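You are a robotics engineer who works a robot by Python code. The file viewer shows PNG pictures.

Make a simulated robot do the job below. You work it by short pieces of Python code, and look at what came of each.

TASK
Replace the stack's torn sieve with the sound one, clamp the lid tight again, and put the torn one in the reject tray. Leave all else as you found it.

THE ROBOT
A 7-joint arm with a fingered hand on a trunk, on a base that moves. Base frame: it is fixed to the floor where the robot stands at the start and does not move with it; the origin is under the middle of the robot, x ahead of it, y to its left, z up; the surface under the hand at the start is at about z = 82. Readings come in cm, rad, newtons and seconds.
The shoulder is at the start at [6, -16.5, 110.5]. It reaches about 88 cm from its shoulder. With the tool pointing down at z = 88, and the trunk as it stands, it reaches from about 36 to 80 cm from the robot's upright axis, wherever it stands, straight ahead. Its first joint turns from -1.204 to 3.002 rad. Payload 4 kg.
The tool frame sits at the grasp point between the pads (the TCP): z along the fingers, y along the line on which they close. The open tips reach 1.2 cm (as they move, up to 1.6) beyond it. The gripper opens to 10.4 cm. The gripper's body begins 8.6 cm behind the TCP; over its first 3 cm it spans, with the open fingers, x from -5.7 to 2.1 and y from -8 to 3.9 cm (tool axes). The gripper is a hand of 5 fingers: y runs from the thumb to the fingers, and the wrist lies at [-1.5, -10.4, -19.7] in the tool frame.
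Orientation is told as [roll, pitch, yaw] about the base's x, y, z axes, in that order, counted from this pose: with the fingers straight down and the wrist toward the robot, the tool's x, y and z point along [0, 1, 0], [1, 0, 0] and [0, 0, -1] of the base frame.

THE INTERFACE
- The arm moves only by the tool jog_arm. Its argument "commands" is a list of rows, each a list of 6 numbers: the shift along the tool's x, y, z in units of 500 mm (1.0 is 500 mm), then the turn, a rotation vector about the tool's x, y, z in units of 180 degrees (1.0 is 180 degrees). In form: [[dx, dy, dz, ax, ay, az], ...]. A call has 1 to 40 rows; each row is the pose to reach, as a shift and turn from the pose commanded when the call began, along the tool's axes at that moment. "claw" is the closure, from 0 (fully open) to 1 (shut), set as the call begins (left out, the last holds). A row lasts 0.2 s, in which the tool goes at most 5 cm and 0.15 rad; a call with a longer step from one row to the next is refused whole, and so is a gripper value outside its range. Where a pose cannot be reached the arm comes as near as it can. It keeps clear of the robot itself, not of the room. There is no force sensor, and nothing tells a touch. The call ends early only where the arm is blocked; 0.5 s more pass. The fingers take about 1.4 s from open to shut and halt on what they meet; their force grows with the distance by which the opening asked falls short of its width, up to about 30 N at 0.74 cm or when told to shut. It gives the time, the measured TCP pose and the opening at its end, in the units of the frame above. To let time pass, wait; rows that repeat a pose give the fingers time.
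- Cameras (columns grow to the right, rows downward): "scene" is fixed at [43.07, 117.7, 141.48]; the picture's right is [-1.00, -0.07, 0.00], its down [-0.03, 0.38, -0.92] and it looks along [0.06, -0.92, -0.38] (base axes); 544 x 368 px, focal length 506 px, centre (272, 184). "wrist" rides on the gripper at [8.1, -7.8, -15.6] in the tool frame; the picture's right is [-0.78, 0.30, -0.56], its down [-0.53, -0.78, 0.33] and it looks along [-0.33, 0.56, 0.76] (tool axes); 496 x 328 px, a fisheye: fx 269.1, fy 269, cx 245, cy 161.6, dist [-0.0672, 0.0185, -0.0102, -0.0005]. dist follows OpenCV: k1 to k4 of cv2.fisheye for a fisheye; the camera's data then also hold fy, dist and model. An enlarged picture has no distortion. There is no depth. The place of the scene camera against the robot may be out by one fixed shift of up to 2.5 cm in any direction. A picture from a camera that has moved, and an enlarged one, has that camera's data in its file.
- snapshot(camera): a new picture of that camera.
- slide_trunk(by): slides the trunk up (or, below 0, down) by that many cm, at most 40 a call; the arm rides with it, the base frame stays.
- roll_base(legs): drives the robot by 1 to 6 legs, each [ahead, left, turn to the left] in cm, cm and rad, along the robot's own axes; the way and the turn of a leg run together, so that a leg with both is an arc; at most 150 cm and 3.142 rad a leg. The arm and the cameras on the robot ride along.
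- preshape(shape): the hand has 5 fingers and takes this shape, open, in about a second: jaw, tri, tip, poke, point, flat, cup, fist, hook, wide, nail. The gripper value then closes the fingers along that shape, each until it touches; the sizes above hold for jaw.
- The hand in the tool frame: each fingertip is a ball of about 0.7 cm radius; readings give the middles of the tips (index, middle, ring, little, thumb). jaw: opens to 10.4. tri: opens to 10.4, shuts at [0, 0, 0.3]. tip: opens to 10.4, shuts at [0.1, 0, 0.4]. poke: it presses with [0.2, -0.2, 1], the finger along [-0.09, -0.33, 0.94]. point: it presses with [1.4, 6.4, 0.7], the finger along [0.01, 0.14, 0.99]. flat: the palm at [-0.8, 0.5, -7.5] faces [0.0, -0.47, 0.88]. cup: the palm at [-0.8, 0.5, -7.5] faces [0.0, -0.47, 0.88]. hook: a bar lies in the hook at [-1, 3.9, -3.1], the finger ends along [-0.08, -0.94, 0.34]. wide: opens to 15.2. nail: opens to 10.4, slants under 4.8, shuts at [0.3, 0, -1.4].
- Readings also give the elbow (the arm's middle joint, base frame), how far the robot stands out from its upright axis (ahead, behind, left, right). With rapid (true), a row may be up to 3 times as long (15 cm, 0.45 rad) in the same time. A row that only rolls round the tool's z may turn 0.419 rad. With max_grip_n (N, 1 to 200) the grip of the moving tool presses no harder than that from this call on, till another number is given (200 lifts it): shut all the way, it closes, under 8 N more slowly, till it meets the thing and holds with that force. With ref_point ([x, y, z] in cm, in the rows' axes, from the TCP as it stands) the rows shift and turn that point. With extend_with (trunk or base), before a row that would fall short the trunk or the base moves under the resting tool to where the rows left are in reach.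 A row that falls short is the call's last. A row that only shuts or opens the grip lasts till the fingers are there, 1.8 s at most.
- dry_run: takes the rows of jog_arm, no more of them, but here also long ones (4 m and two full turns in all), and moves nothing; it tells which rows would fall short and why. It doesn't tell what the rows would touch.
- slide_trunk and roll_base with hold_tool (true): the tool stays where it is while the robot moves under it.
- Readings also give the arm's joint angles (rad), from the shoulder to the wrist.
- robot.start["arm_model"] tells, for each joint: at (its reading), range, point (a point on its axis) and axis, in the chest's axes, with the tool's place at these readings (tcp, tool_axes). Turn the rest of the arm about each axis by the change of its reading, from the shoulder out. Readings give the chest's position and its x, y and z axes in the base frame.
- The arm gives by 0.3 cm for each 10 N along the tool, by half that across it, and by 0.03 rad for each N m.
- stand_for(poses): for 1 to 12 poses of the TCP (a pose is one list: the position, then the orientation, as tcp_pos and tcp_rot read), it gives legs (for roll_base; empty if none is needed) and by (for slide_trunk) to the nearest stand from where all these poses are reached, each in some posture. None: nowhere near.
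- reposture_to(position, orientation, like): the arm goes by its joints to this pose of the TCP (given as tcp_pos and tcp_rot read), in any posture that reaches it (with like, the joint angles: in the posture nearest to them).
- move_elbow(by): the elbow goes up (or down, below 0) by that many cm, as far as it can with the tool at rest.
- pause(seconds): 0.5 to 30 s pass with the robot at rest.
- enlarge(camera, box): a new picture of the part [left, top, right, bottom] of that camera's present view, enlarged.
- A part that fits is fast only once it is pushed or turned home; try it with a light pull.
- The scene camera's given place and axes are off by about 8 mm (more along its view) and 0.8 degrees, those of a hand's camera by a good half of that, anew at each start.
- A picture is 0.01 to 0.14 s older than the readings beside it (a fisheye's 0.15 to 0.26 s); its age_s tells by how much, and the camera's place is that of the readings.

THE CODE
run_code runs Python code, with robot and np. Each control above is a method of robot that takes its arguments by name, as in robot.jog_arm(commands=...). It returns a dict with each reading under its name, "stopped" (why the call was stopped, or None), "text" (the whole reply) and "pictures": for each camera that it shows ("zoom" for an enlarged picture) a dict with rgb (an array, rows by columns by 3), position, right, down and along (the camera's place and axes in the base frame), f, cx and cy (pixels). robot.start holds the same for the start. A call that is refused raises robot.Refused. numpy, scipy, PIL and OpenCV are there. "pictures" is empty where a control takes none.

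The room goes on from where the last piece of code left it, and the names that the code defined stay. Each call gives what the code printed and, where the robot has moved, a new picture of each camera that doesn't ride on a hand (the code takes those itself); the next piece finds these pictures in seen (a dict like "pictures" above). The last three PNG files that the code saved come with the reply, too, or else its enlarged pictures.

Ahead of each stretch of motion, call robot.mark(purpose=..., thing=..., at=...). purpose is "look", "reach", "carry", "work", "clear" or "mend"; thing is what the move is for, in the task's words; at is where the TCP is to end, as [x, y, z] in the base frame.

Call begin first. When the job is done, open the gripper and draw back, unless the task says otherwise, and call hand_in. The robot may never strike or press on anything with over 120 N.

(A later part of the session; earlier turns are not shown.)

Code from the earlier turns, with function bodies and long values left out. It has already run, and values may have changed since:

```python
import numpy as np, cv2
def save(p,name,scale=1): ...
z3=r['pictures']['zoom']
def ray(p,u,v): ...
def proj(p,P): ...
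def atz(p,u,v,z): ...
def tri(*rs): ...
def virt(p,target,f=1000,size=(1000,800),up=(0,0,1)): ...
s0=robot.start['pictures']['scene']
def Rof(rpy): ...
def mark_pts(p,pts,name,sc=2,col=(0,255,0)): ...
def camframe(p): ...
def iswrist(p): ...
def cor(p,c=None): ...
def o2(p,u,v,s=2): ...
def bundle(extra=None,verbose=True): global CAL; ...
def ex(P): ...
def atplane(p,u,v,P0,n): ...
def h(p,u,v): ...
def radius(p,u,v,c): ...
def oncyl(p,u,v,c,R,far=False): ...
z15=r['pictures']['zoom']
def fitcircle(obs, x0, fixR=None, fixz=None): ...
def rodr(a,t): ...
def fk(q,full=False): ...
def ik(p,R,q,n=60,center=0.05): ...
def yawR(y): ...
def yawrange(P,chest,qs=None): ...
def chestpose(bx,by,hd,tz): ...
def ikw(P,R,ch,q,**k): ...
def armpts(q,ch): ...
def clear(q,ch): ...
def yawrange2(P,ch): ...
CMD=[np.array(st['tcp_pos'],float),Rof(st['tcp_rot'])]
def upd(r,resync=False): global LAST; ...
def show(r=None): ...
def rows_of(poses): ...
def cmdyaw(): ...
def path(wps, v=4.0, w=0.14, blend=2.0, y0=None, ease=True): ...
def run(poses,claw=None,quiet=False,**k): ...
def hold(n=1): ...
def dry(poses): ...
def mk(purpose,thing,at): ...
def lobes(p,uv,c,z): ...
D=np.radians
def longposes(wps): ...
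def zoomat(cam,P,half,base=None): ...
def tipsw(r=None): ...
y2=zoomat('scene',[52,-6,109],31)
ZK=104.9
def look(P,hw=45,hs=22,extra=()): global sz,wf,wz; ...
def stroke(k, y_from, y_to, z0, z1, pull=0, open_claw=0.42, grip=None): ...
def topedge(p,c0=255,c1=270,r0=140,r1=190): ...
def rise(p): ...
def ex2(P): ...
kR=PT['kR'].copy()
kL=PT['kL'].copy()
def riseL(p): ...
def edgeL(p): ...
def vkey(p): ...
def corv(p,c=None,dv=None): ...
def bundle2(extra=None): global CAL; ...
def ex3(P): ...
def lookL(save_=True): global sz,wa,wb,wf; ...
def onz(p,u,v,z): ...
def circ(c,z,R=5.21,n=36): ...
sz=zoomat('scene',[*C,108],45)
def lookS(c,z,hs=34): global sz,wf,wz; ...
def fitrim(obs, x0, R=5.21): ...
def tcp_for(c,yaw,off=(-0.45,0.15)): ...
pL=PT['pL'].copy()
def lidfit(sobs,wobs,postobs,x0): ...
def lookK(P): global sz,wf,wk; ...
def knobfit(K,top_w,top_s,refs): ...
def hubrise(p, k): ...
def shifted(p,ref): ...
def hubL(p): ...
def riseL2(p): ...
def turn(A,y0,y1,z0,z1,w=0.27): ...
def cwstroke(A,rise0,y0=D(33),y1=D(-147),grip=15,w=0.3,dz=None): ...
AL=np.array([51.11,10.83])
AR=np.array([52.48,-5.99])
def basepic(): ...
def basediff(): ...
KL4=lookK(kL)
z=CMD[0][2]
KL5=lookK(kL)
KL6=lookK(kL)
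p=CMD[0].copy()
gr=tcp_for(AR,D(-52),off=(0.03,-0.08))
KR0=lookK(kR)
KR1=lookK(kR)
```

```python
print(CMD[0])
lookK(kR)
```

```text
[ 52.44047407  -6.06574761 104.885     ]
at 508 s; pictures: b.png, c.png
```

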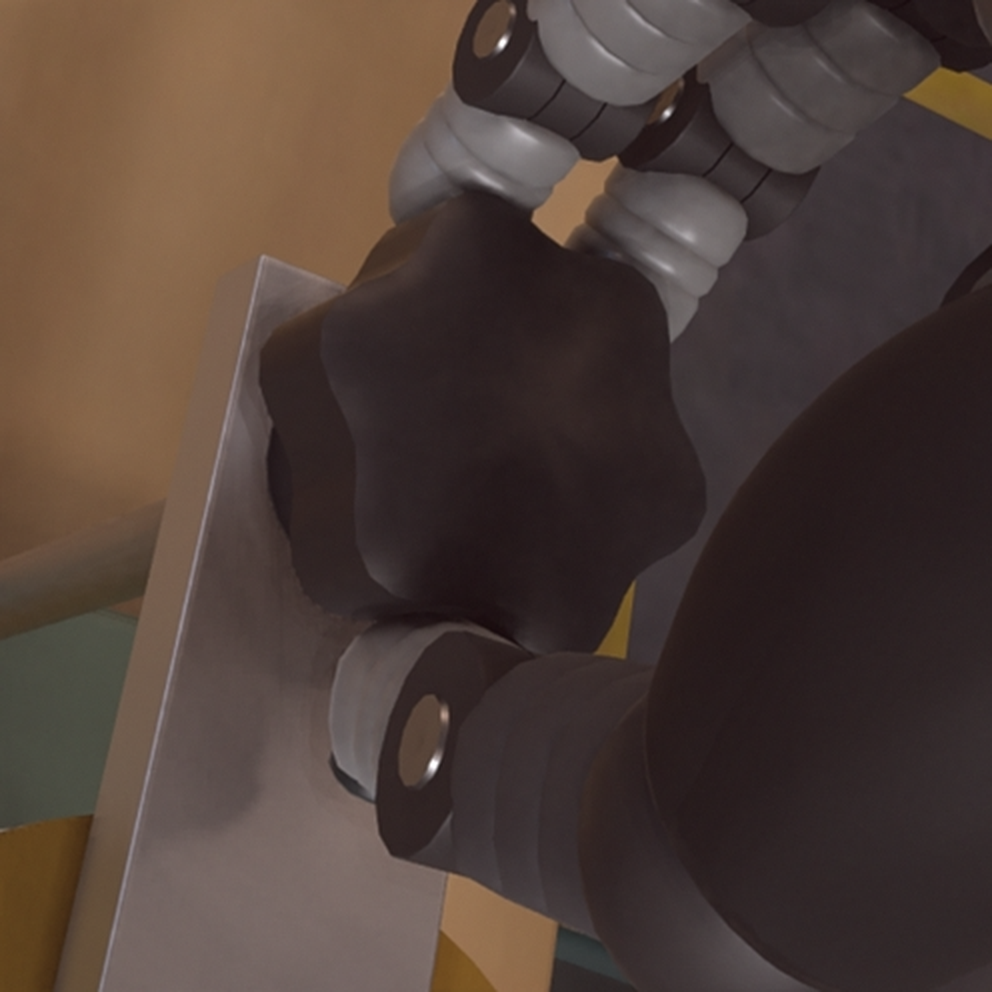

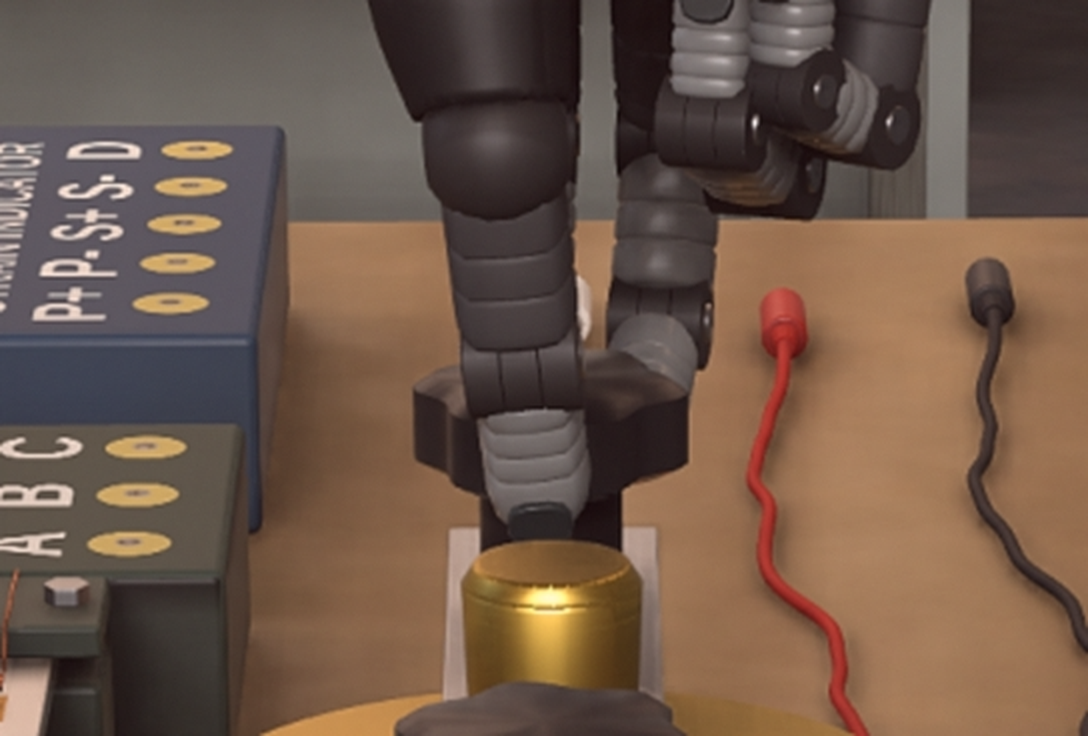

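```python
kA=dict(wk=wk,sz=sz)
z=CMD[0][2]
mk('work','right knob of the clamp',[*AR,z])
run(turn(AR,D(-97),D(-132),z,z-0.01,w=0.12))
kB=lookK(kR); print(basediff()[1])
```

```text
t 509.5 stop None tcp [52.28, -5.92, 104.69] rot [0.001, 0.002, -2.289] w 2.56 | err [-0.12  0.11 -0.19] [ 0.001 -0.002  0.015]
   q [1.738, 0.22, -2.021, 1.304, -1.199, 1.859, 0.148] elbow [39.78, -21.41, 135.28] chest [0.82, 0.42, 130.37] base [0.32, 0.69, 0.002]
   tips [[0.99, 2.15, 0.37], [-0.93, 2.08, 0.32], [-2.69, -0.37, -6.63], [-3.65, -0.61, -6.97], [-0.14, -2.45, 0.31]]
[0.04 0.01]
at 510 s; pictures: scene, b.png, c.png
```

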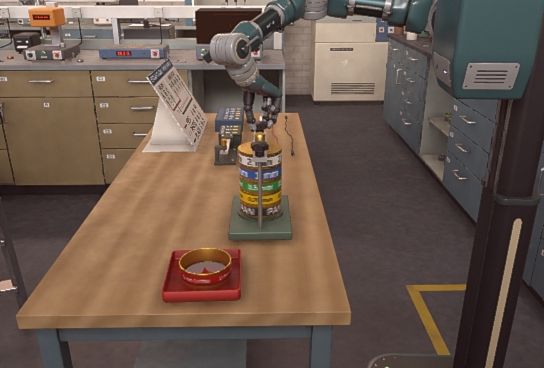

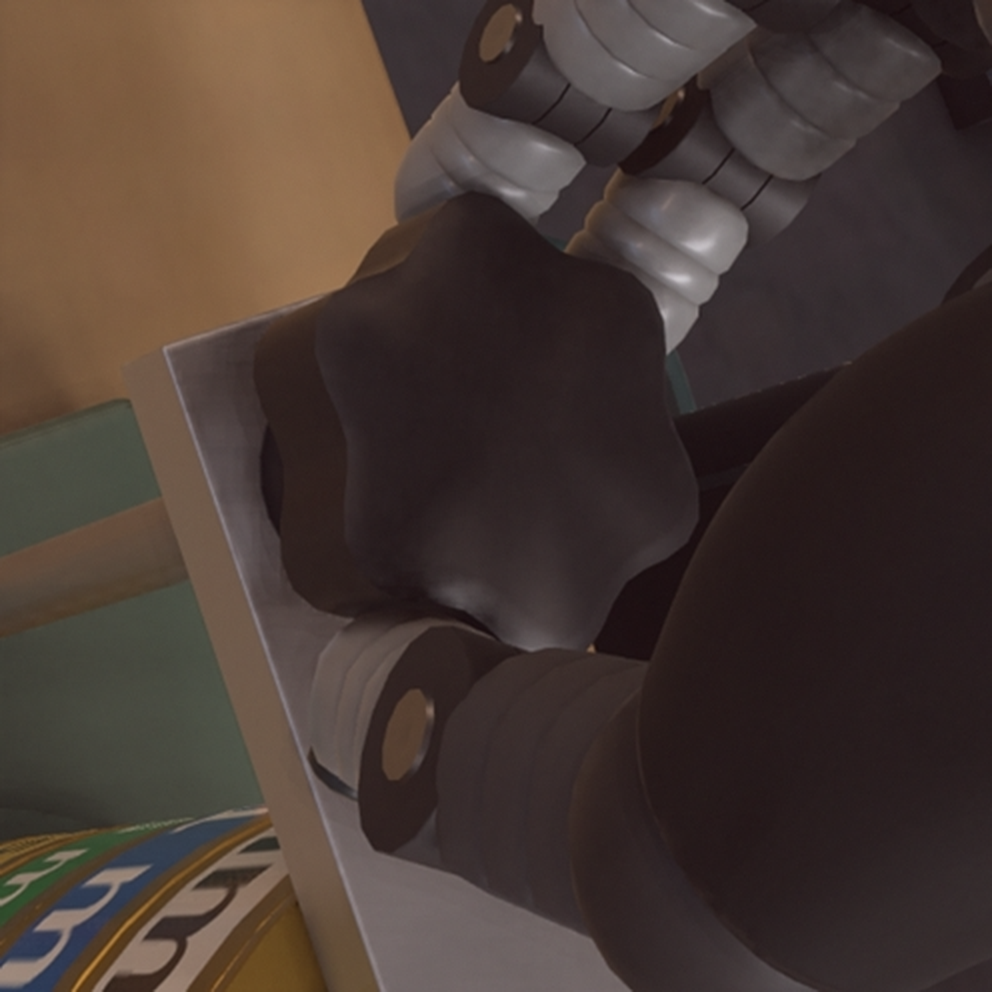

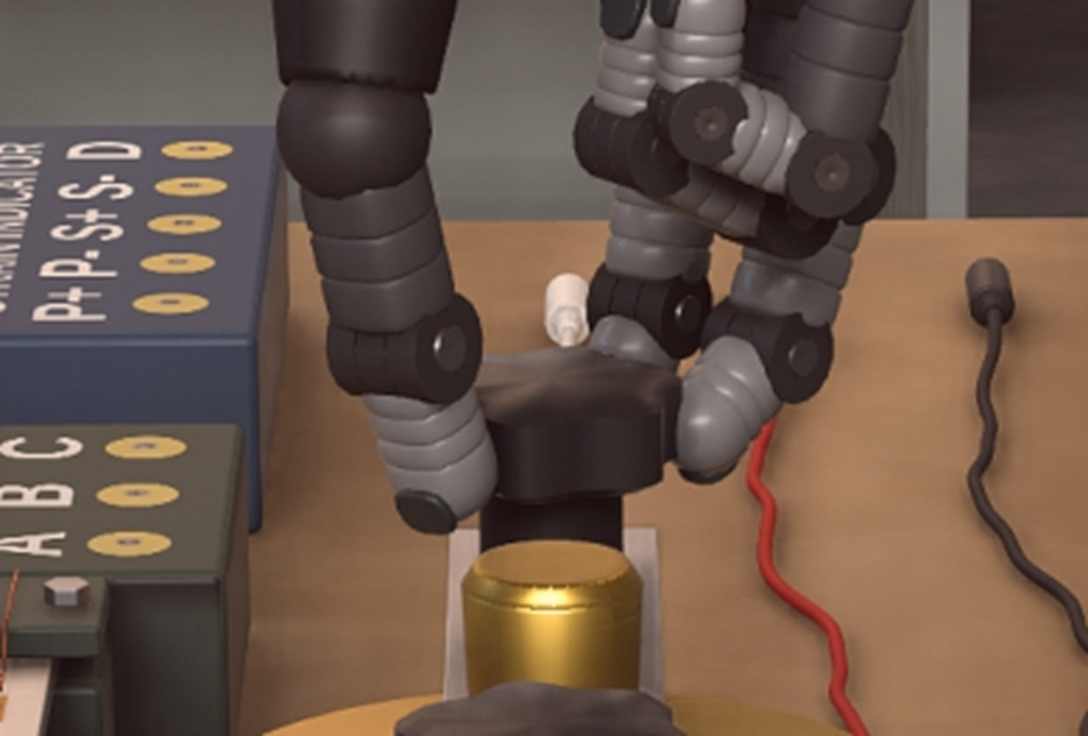

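```python
z=CMD[0][2]
run(turn(AR,D(-132),D(-168),z,z-0.01,w=0.12))
kC=lookK(kR); print(basediff()[1])
```

```text
t 511.2 stop None tcp [52.36, -5.94, 104.83] rot [-0.001, 0.001, -2.912] w 2.47 | err [-0.04  0.04 -0.03] [ 0.001 -0.001  0.02 ]
   q [1.7, 0.274, -1.997, 1.162, -0.941, 1.808, 0.583] elbow [39.51, -23.2, 133.59] chest [0.75, 0.27, 130.33] base [0.32, 0.69, 0.002]
   tips [[1.17, 2.08, 0.41], [-0.87, 2.27, 0.29], [-2.69, -0.37, -6.63], [-3.65, -0.61, -6.97], [-0.41, -2.39, 0.35]]
[ 0.02 -0.03]
at 511 s; pictures: scene, b.png, c.png
```

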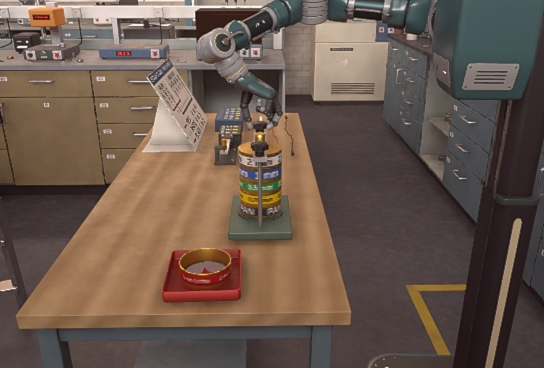

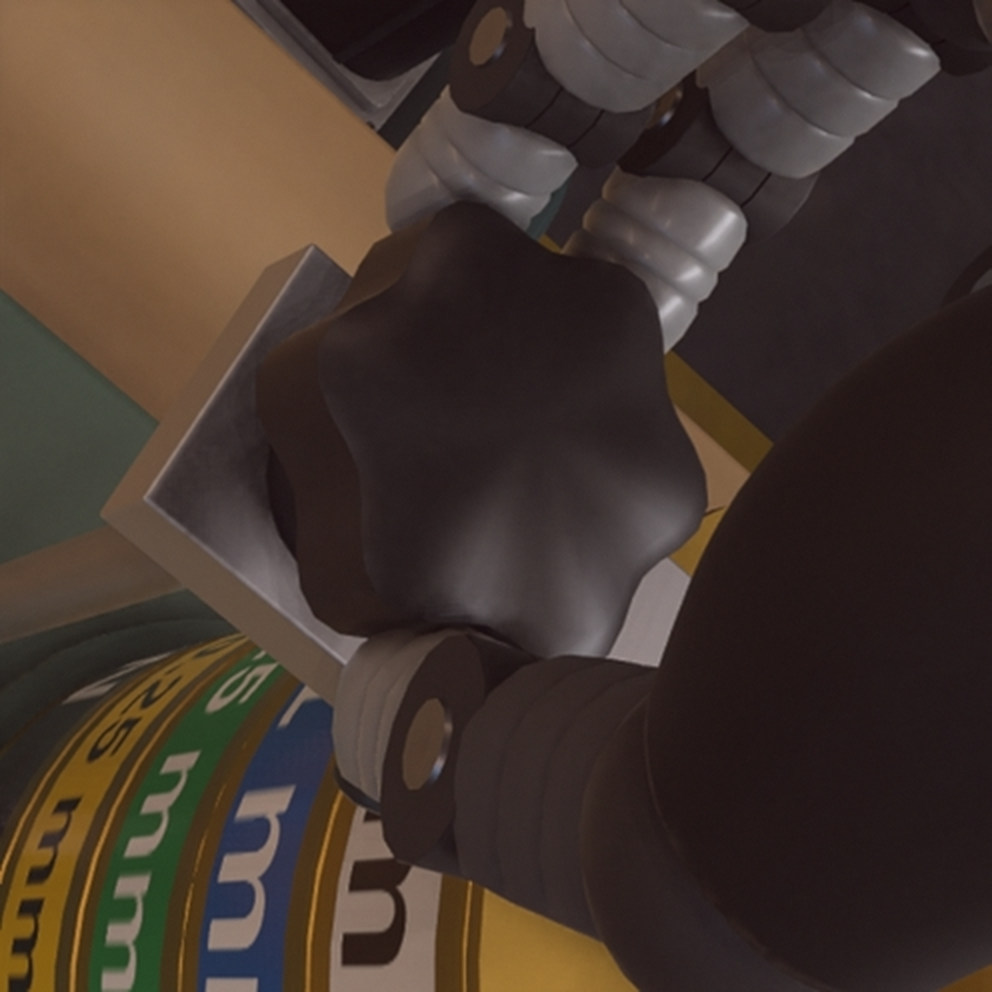

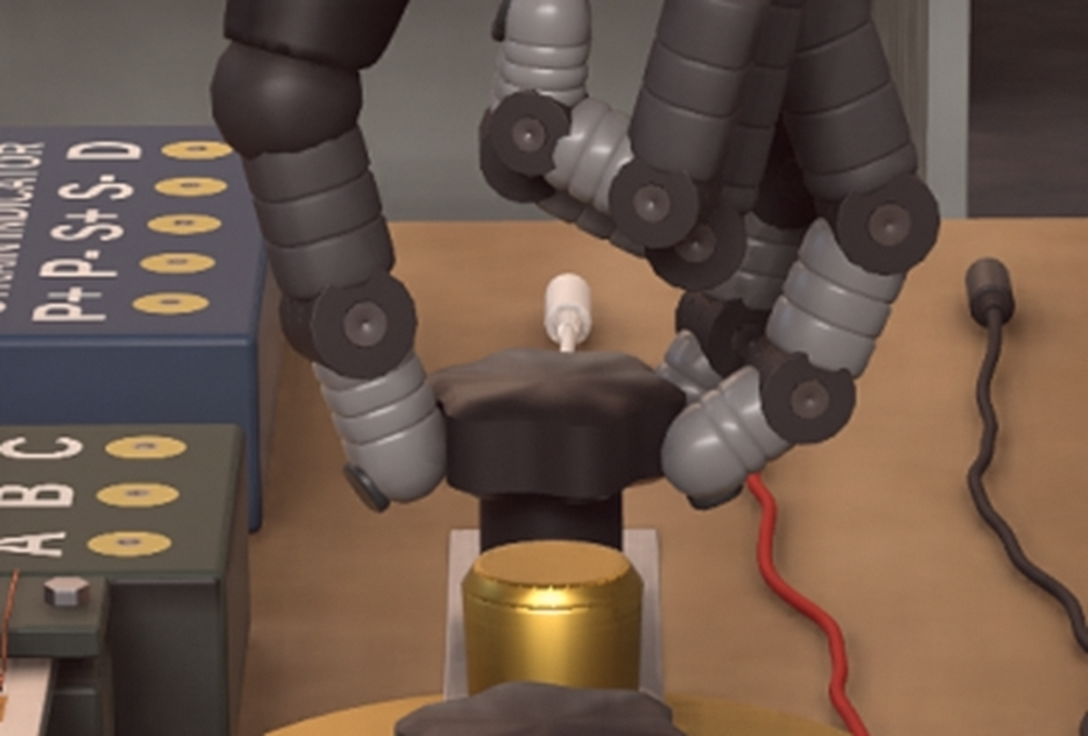

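```python
z=CMD[0][2]
ps=turn(AR,D(-168),D(-200),z,z-0.01,w=0.12)
print(dry(ps))
print([ (j['range']) for j in robot.start['arm_model']['joints']] if 'joints' in robot.start['arm_model'] else robot.start['arm_model'])
```

```text
every row is in reach
fingertips at the last pose, as now bent (base frame): [[50.0, -6.3, 104.4], [50.6, -4.4, 104.5], [53.6, -3.6, 111.4], [54.1, -2.7, 111.8], [54.7, -6.4, 104.5]]
{'stopped': None, 'text': 'every row is in reach\nfingertips at the last pose, as now bent (base frame): [[50.0, -6.3, 104.4], [50.6, -4.4, 104.5], [53.6, -3.6, 111.4], [54.1, -2.7, 111.8], [54.7, -6.4, 104.5]]', 'every row is in reach': '', 'fingertips at the last pose, as now bent (base frame)': [[50.0, -6.3, 104.4], [50.6, -4.4, 104.5], [53.6, -3.6, 111.4], [54.1, -2.7, 111.8], [54.7, -6.4, 104.5]], 'pictures': {}}
{'at': [1.66609, 1.08769, -0.69447, 2.05006, -1.62892, 2.0162, -2.30401], 'range': [[-1.15192, 2.96706], [-0.40143, 2.56563], [-2.56563, 2.56563], [0.03491, 2.51327], [-2.86234, 2.86234], [-2.00713, 2.00713], [-3.00197, 3.00197]], 'point': [[5.8, -9.14, 0.03], [5.8, -16.14, 0.05], [10.52, -25.17, 0.54], [22.5, -45.64, 3.32], [26.04, -40.03, 11.37], [30.85, -25.36, 26.7], [34.18, -25.38, 22.32]], 'axis': [[0.0, -1.0, 0.0032], [0.0969, -0.0032, -0.9953], [0.4624, -0.8854, 0.0479], [-0.7392, -0.3551, 0.5722], [0.2213, 0.6744, 0.7044], [-0.592, 0.6669, -0.4525], [0.604, -0.0045, -0.797]], 'slides': [False, False, False, False, False, False, False], 'tcp': [41.35, -23.97, 7.0], 'tool_axes': [[0.0002, 1.0, -0.0055], [1.0, -0.0002, 0.0028], [0.0027, -0.0055, -1.0]]}
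at 511 s; pictures: scene
```

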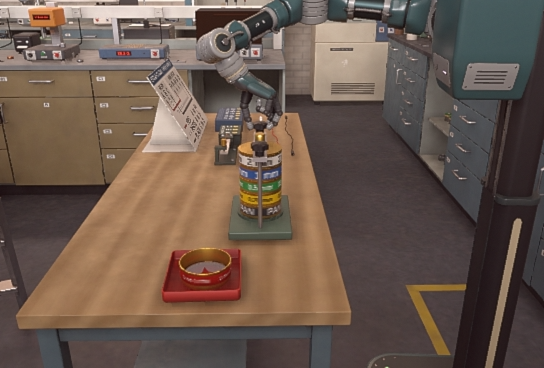

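```python
z=CMD[0][2]
run(turn(AR,D(-168),D(-198),z,z-0.005,w=0.10))
kD=lookK(kR); print(basediff()[1])
```

```text
t 512.8 stop None tcp [52.48, -6.17, 104.79] rot [0.002, -0.004, 2.853] w 2.51 | err [ 0.07 -0.23 -0.07] [-0.001  0.004  0.026]
   q [1.684, 0.386, -1.963, 1.187, -0.791, 1.644, 0.981] elbow [38.65, -26.91, 133.15] chest [0.91, 0.06, 130.38] base [0.32, 0.68, 0.002]
   tips [[0.79, 2.11, 0.43], [-0.87, 2.1, 0.3], [-2.69, -0.37, -6.63], [-3.65, -0.61, -6.97], [-0.48, -2.44, 0.14]]
[0.01 0.08]
at 513 s; pictures: scene, b.png, c.png
```

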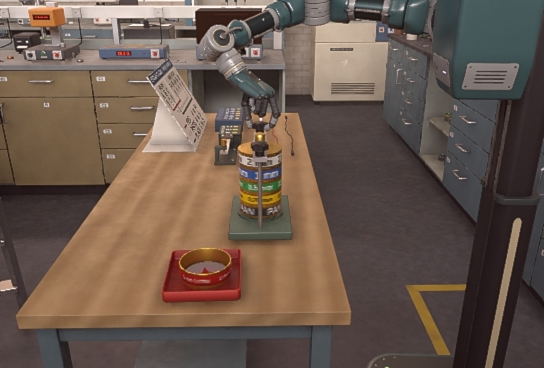

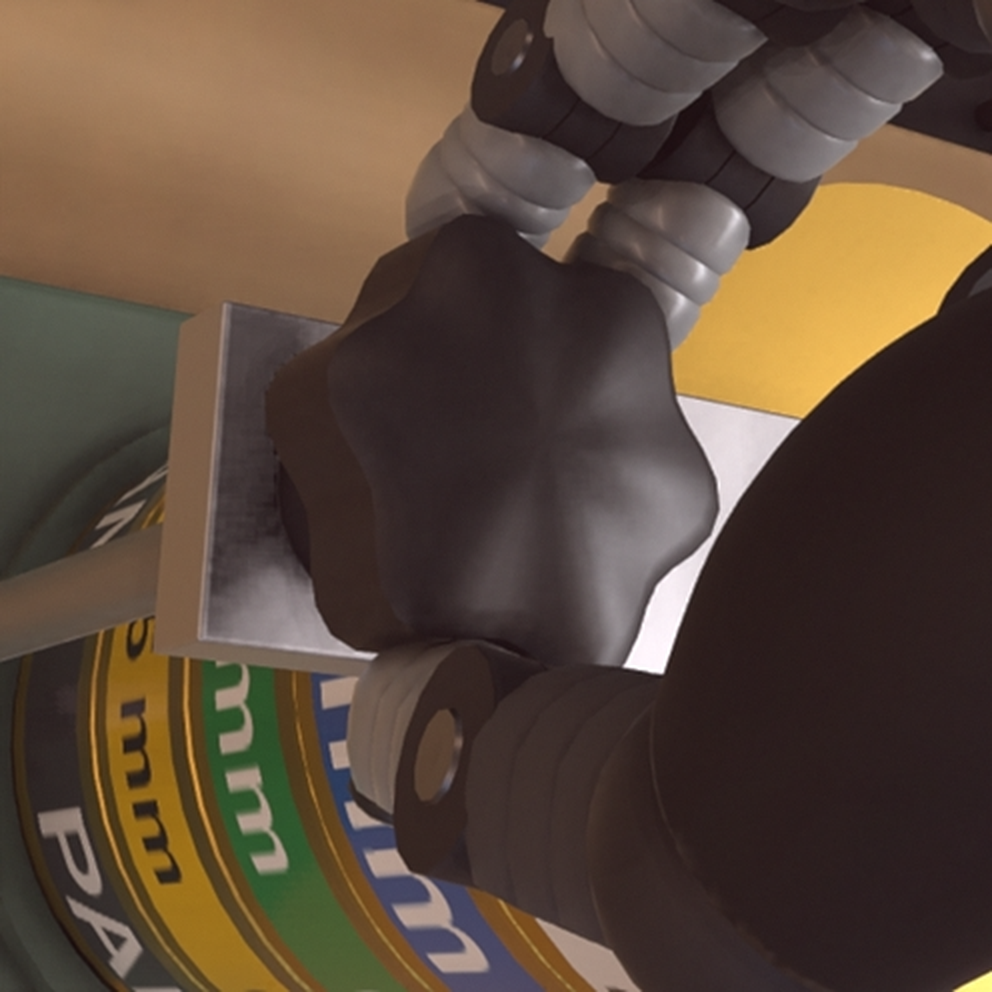

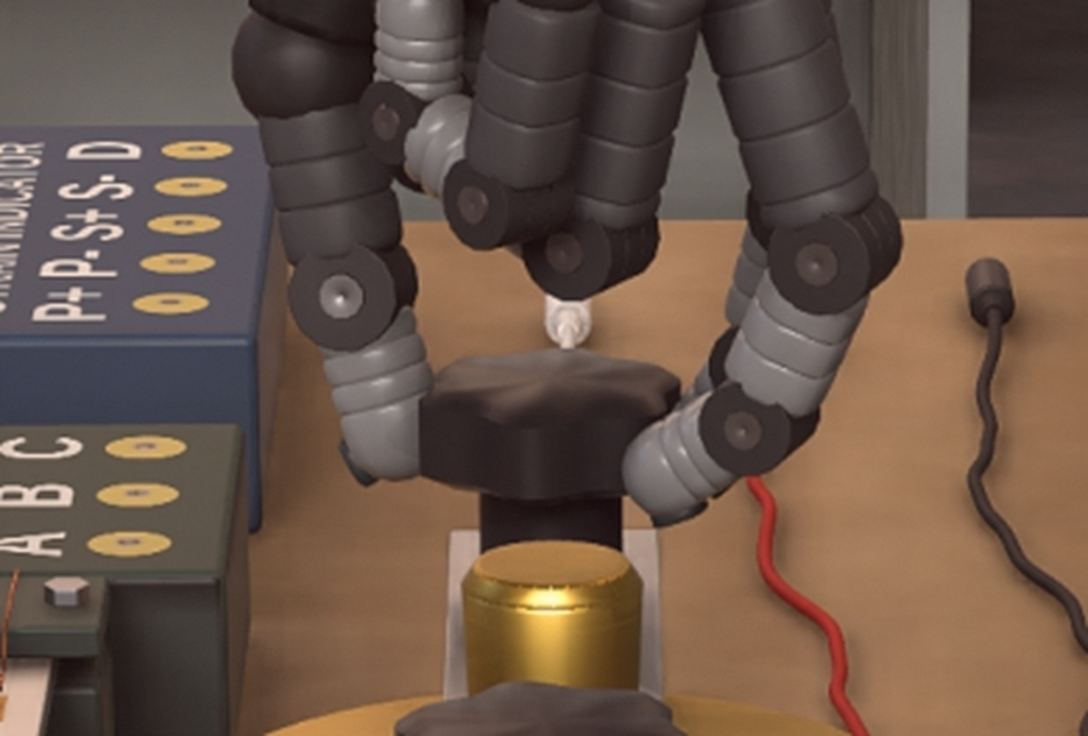

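```python
from PIL import Image
def boxof(p):
    s=p['f']/506.0
    l=272-p['cx']/s; t=184-p['cy']/s
    return l,t,l+544/s,t+368/s
print(boxof(z15))
bx=[int(round(v)) for v in boxof(z15)]
now=robot.enlarge(camera='scene',box=bx)['pictures']['zoom']
print(now['f'],now['cx'],now['cy'],z15['f'],z15['cx'],z15['cy'])
def rewarp(p,ref):
    s=ref['f']/p['f']
    M=np.array([[s,0,ref['cx']-s*p['cx']],[0,s,ref['cy']-s*p['cy']]],float)
    return cv2.warpAffine(p['rgb'].astype(np.uint8),M,(544,368),flags=cv2.INTER_CUBIC)
a=z15['rgb'].astype(np.uint8); b_=rewarp(now,z15)
im=np.hstack([a[:,170:370],b_[:,170:370]])
Image.fromarray(im).resize((1200,1104),Image.BICUBIC).save('a.png')
for n,K in (('KL4',KL4),('KL5',KL5),('KL6',KL6),('KR0',KR0),('KR1',KR1)):
    print(n,K['r']['clock'],K['r']['tcp_rot'],K['r']['fingertips'][4],K['r']['tcp_pos'])
```

```text
(215.12010931147103, 144.9614743717923, 306.85642871425716, 207.01839632073583)
2989.3 337.0 231.3 3000.6 337.3 231.5
KL4 488.5 [-0.002, -0.001, -1.921] [0.09, -2.59, 0.42] [50.82, 10.82, 104.71]
KL5 490.1 [-0.005, -0.002, -2.557] [-0.01, -2.43, 0.3] [51.0, 11.07, 104.71]
KL6 499.2 [0.002, -0.002, -1.411] [-1.03, -2.11, 0.07] [50.85, 10.74, 104.75]
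KR0 505.4 [-0.002, -0.001, -0.912] [0.01, -2.27, 0.33] [52.25, -6.06, 104.76]
KR1 507.7 [0.004, 0.001, -1.685] [-0.27, -2.39, 0.25] [52.28, -5.96, 104.69]
at 513 s; pictures: a.png
```

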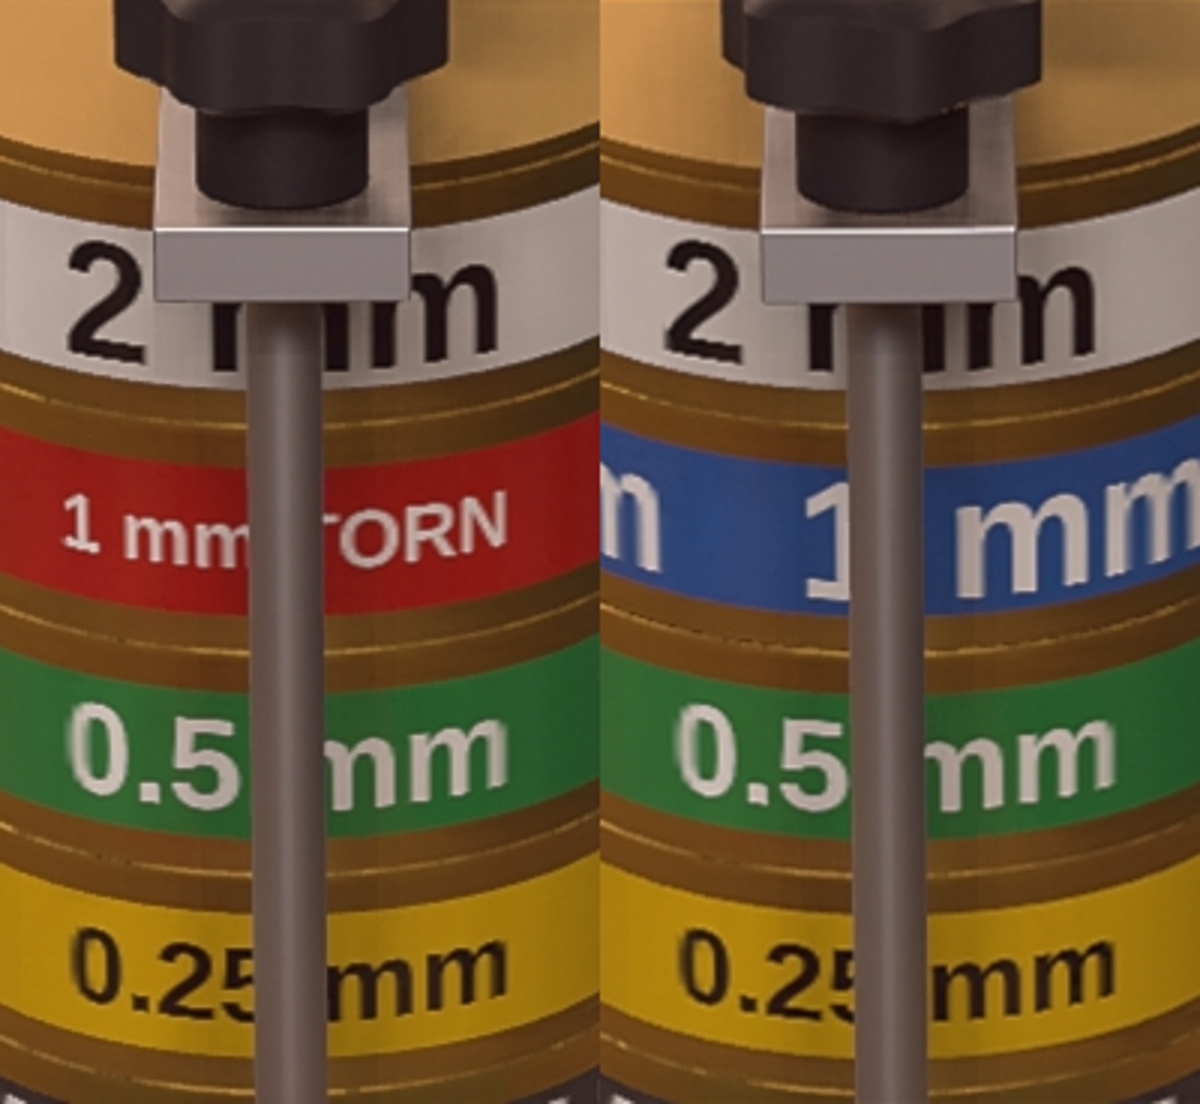

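```python
p0=CMD[0].copy()
wps=[[p0[0],p0[1],110.5,D(-198)],[47.5,-13.5,117.0,D(-150)],[41.0,-20.0,119.0,D(-80)]]
ps=path(wps,v=3.0,w=0.14,y0=D(-198))
print(len(ps)); dry(ps)
for p in ps: print(np.round(p[0],1), round(np.degrees(np.arctan2(p[1][1,1],p[1][0,1]))))
```

```text
18
every row is in reach
fingertips at the last pose, as now bent (base frame): [[42.1, -21.9, 118.5], [40.4, -22.2, 118.6], [38.3, -20.1, 125.5], [37.2, -20.1, 125.9], [40.0, -17.7, 118.7]]
[ 52.4  -5.9 106.3] 162
[ 52.4  -6.  109.3] 162
[ 51.7  -7.  111.4] 169
[ 50.9  -8.2 112.5] 177
[ 50.1  -9.5 113.6] -175
[ 49.3 -10.8 114.6] -167
[ 48.5 -12.  115.7] -159
[ 47.7 -13.2 116.7] -152
[ 46.9 -14.1 117.2] -144
[ 46.2 -14.8 117.4] -136
[ 45.4 -15.6 117.6] -128
[ 44.7 -16.3 117.9] -120
[ 44.  -17.  118.1] -112
[ 43.2 -17.8 118.3] -104
[ 42.5 -18.5 118.5] -96
[ 41.7 -19.3 118.8] -88
[ 41.2 -19.8 118.9] -82
[ 41. -20. 119.] -80
at 513 s; pictures: scene
```

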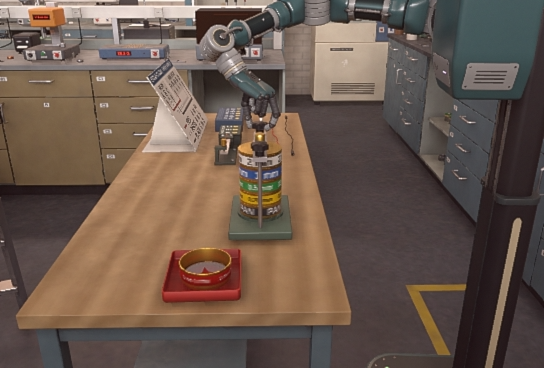

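```python
mk('clear','right knob of the clamp',[41.0,-20.0,119.0])
run(hold(1),claw=0.42)
ps=path(wps,v=3.0,w=0.14,y0=D(-198))
run(ps,claw=0.0)
print(basediff()[1])
top=robot.enlarge(camera='scene',box=[215,112,307,174])['pictures']['zoom']; save(top,'a.png',2)
al=robot.enlarge(camera='scene',box=[110,110,400,320])['pictures']['zoom']; save(al,'b.png',2)
wf=robot.snapshot(camera='wrist')['pictures']['wrist']; save(wf,'c.png',2)
```

```text
t 514.5 stop None tcp [52.33, -6.0, 104.7] rot [-0.001, 0.0, 2.827] w 6.04 | err [-0.08 -0.06 -0.16] [ 0.001 -0.    -0.   ]
   q [1.684, 0.394, -1.962, 1.196, -0.785, 1.625, 1.0] elbow [38.4, -27.17, 133.12] chest [0.75, 0.21, 130.27] base [0.31, 0.69, 0.002]
   tips [[0.89, 3.64, 0.42], [-0.94, 3.88, 0.4], [-2.41, -0.73, -5.74], [-3.54, -0.95, -6.33], [0.01, -3.82, 0.28]]
t 518.7 stop None tcp [40.91, -20.14, 119.0] rot [-0.002, 0.002, -1.392] w 10.3 | err [-0.09 -0.14  0.  ] [0.002 0.002 0.004]
   q [2.313, 0.778, -2.115, 2.229, -1.454, 1.864, -0.503] elbow [25.95, -38.59, 146.8] chest [0.51, 0.1, 130.57] base [0.31, 0.69, 0.002]
   tips [[0.84, 5.71, 0.29], [-0.87, 5.95, 0.48], [-2.5, -0.68, -5.56], [-3.63, -0.83, -6.22], [0.02, -5.93, 0.24]]
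[0.02 0.02]
at 519 s; pictures: scene, a.png, b.png, c.png
```

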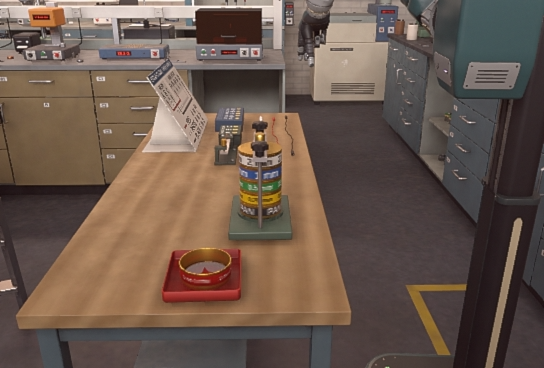

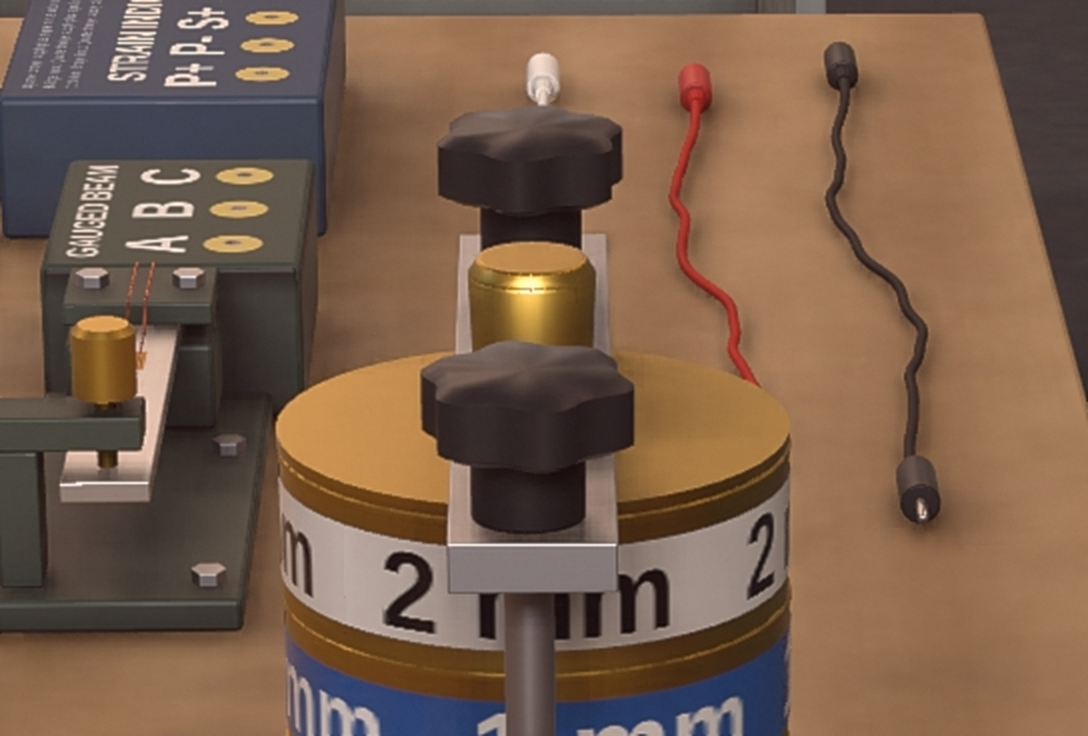

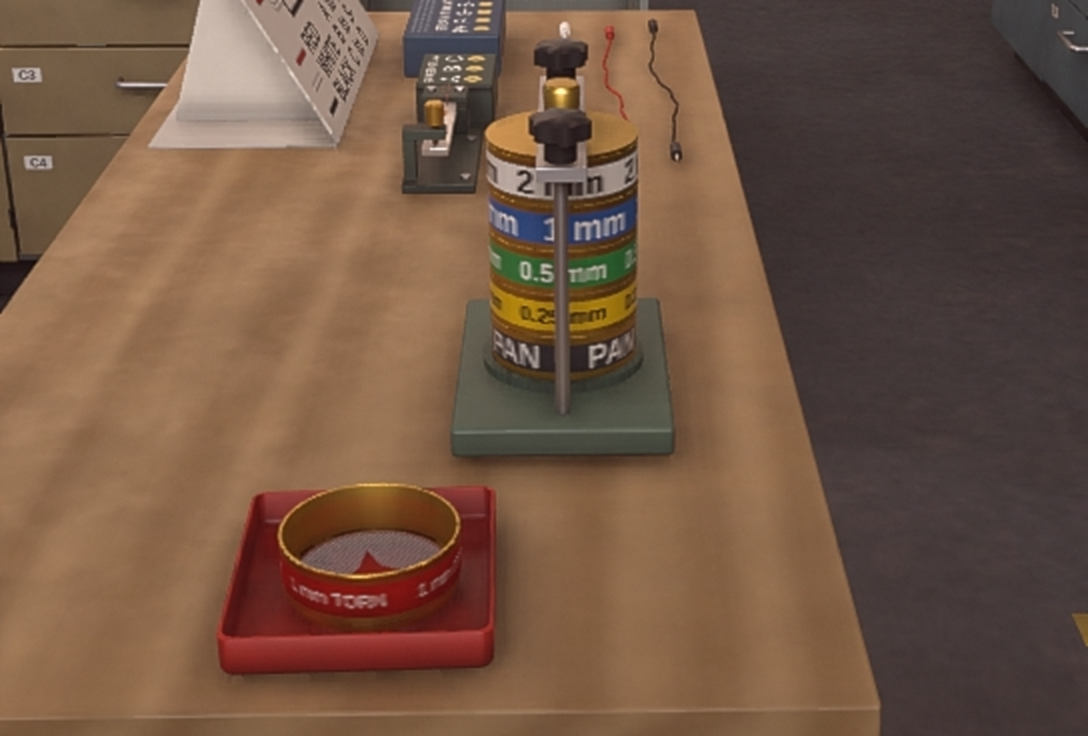

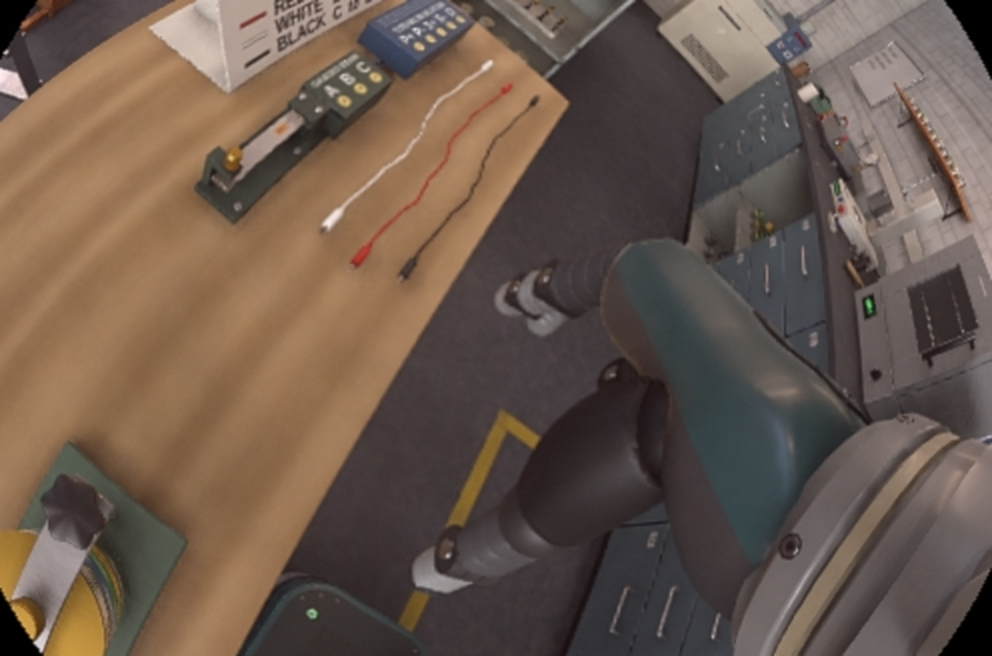

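```python
sN=robot.snapshot(camera='scene')['pictures']['scene']
a=s0['rgb'].astype(np.uint8)[40:340,10:370]; b_=sN['rgb'].astype(np.uint8)[40:340,10:370]
Image.fromarray(np.hstack([a,b_])).resize((1440,600),Image.BICUBIC).save('a.png')
print(boxof(y2),boxof(z3))
bx=[int(round(v)) for v in boxof(z3)]
n2=robot.enlarge(camera='scene',box=bx)['pictures']['zoom']
a=z3['rgb'].astype(np.uint8); b_=rewarp(n2,z3)
Image.fromarray(np.hstack([a[:,180:380],b_[:,180:380]])).resize((1200,1104),Image.BICUBIC).save('b.png')
```

```text
(214.95587595758207, 77.78282541063126, 307.0389723346603, 140.07433178336066) (209.6886468309087, 111.94151619270414, 310.30418890269755, 180.00497112362012)
at 519 s; pictures: a.png, b.png
```

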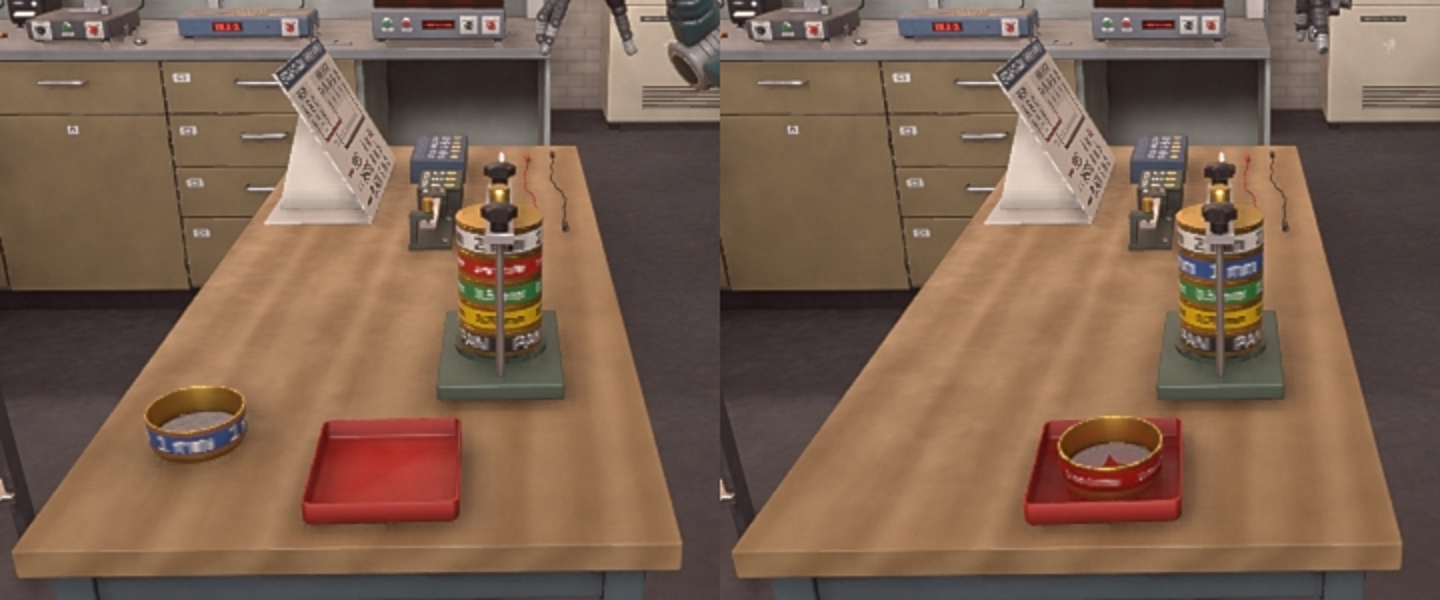

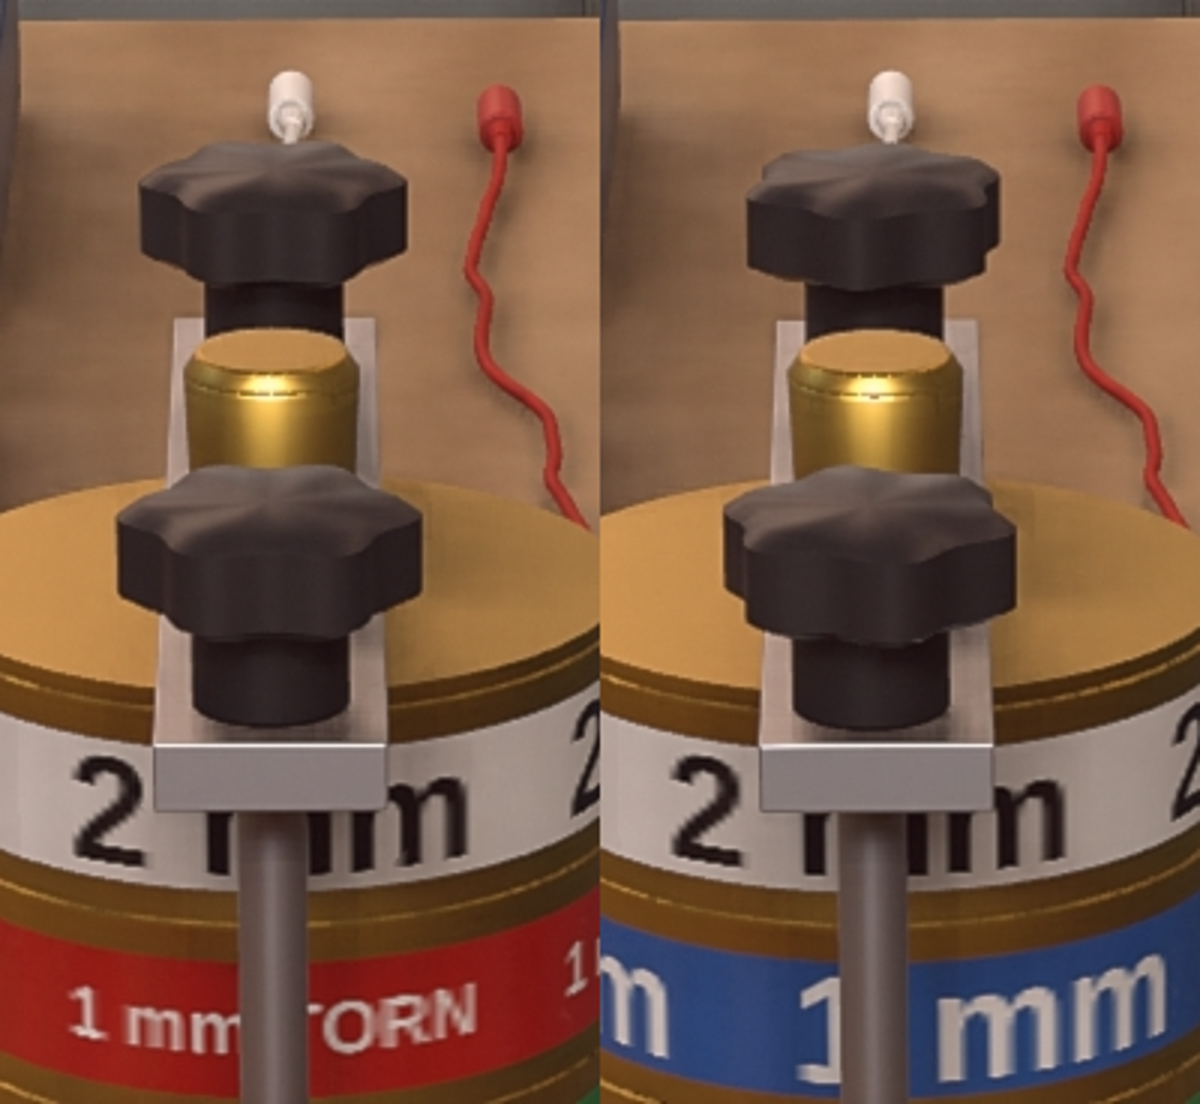

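Request:
hand_in()

```text
Handed in.
```

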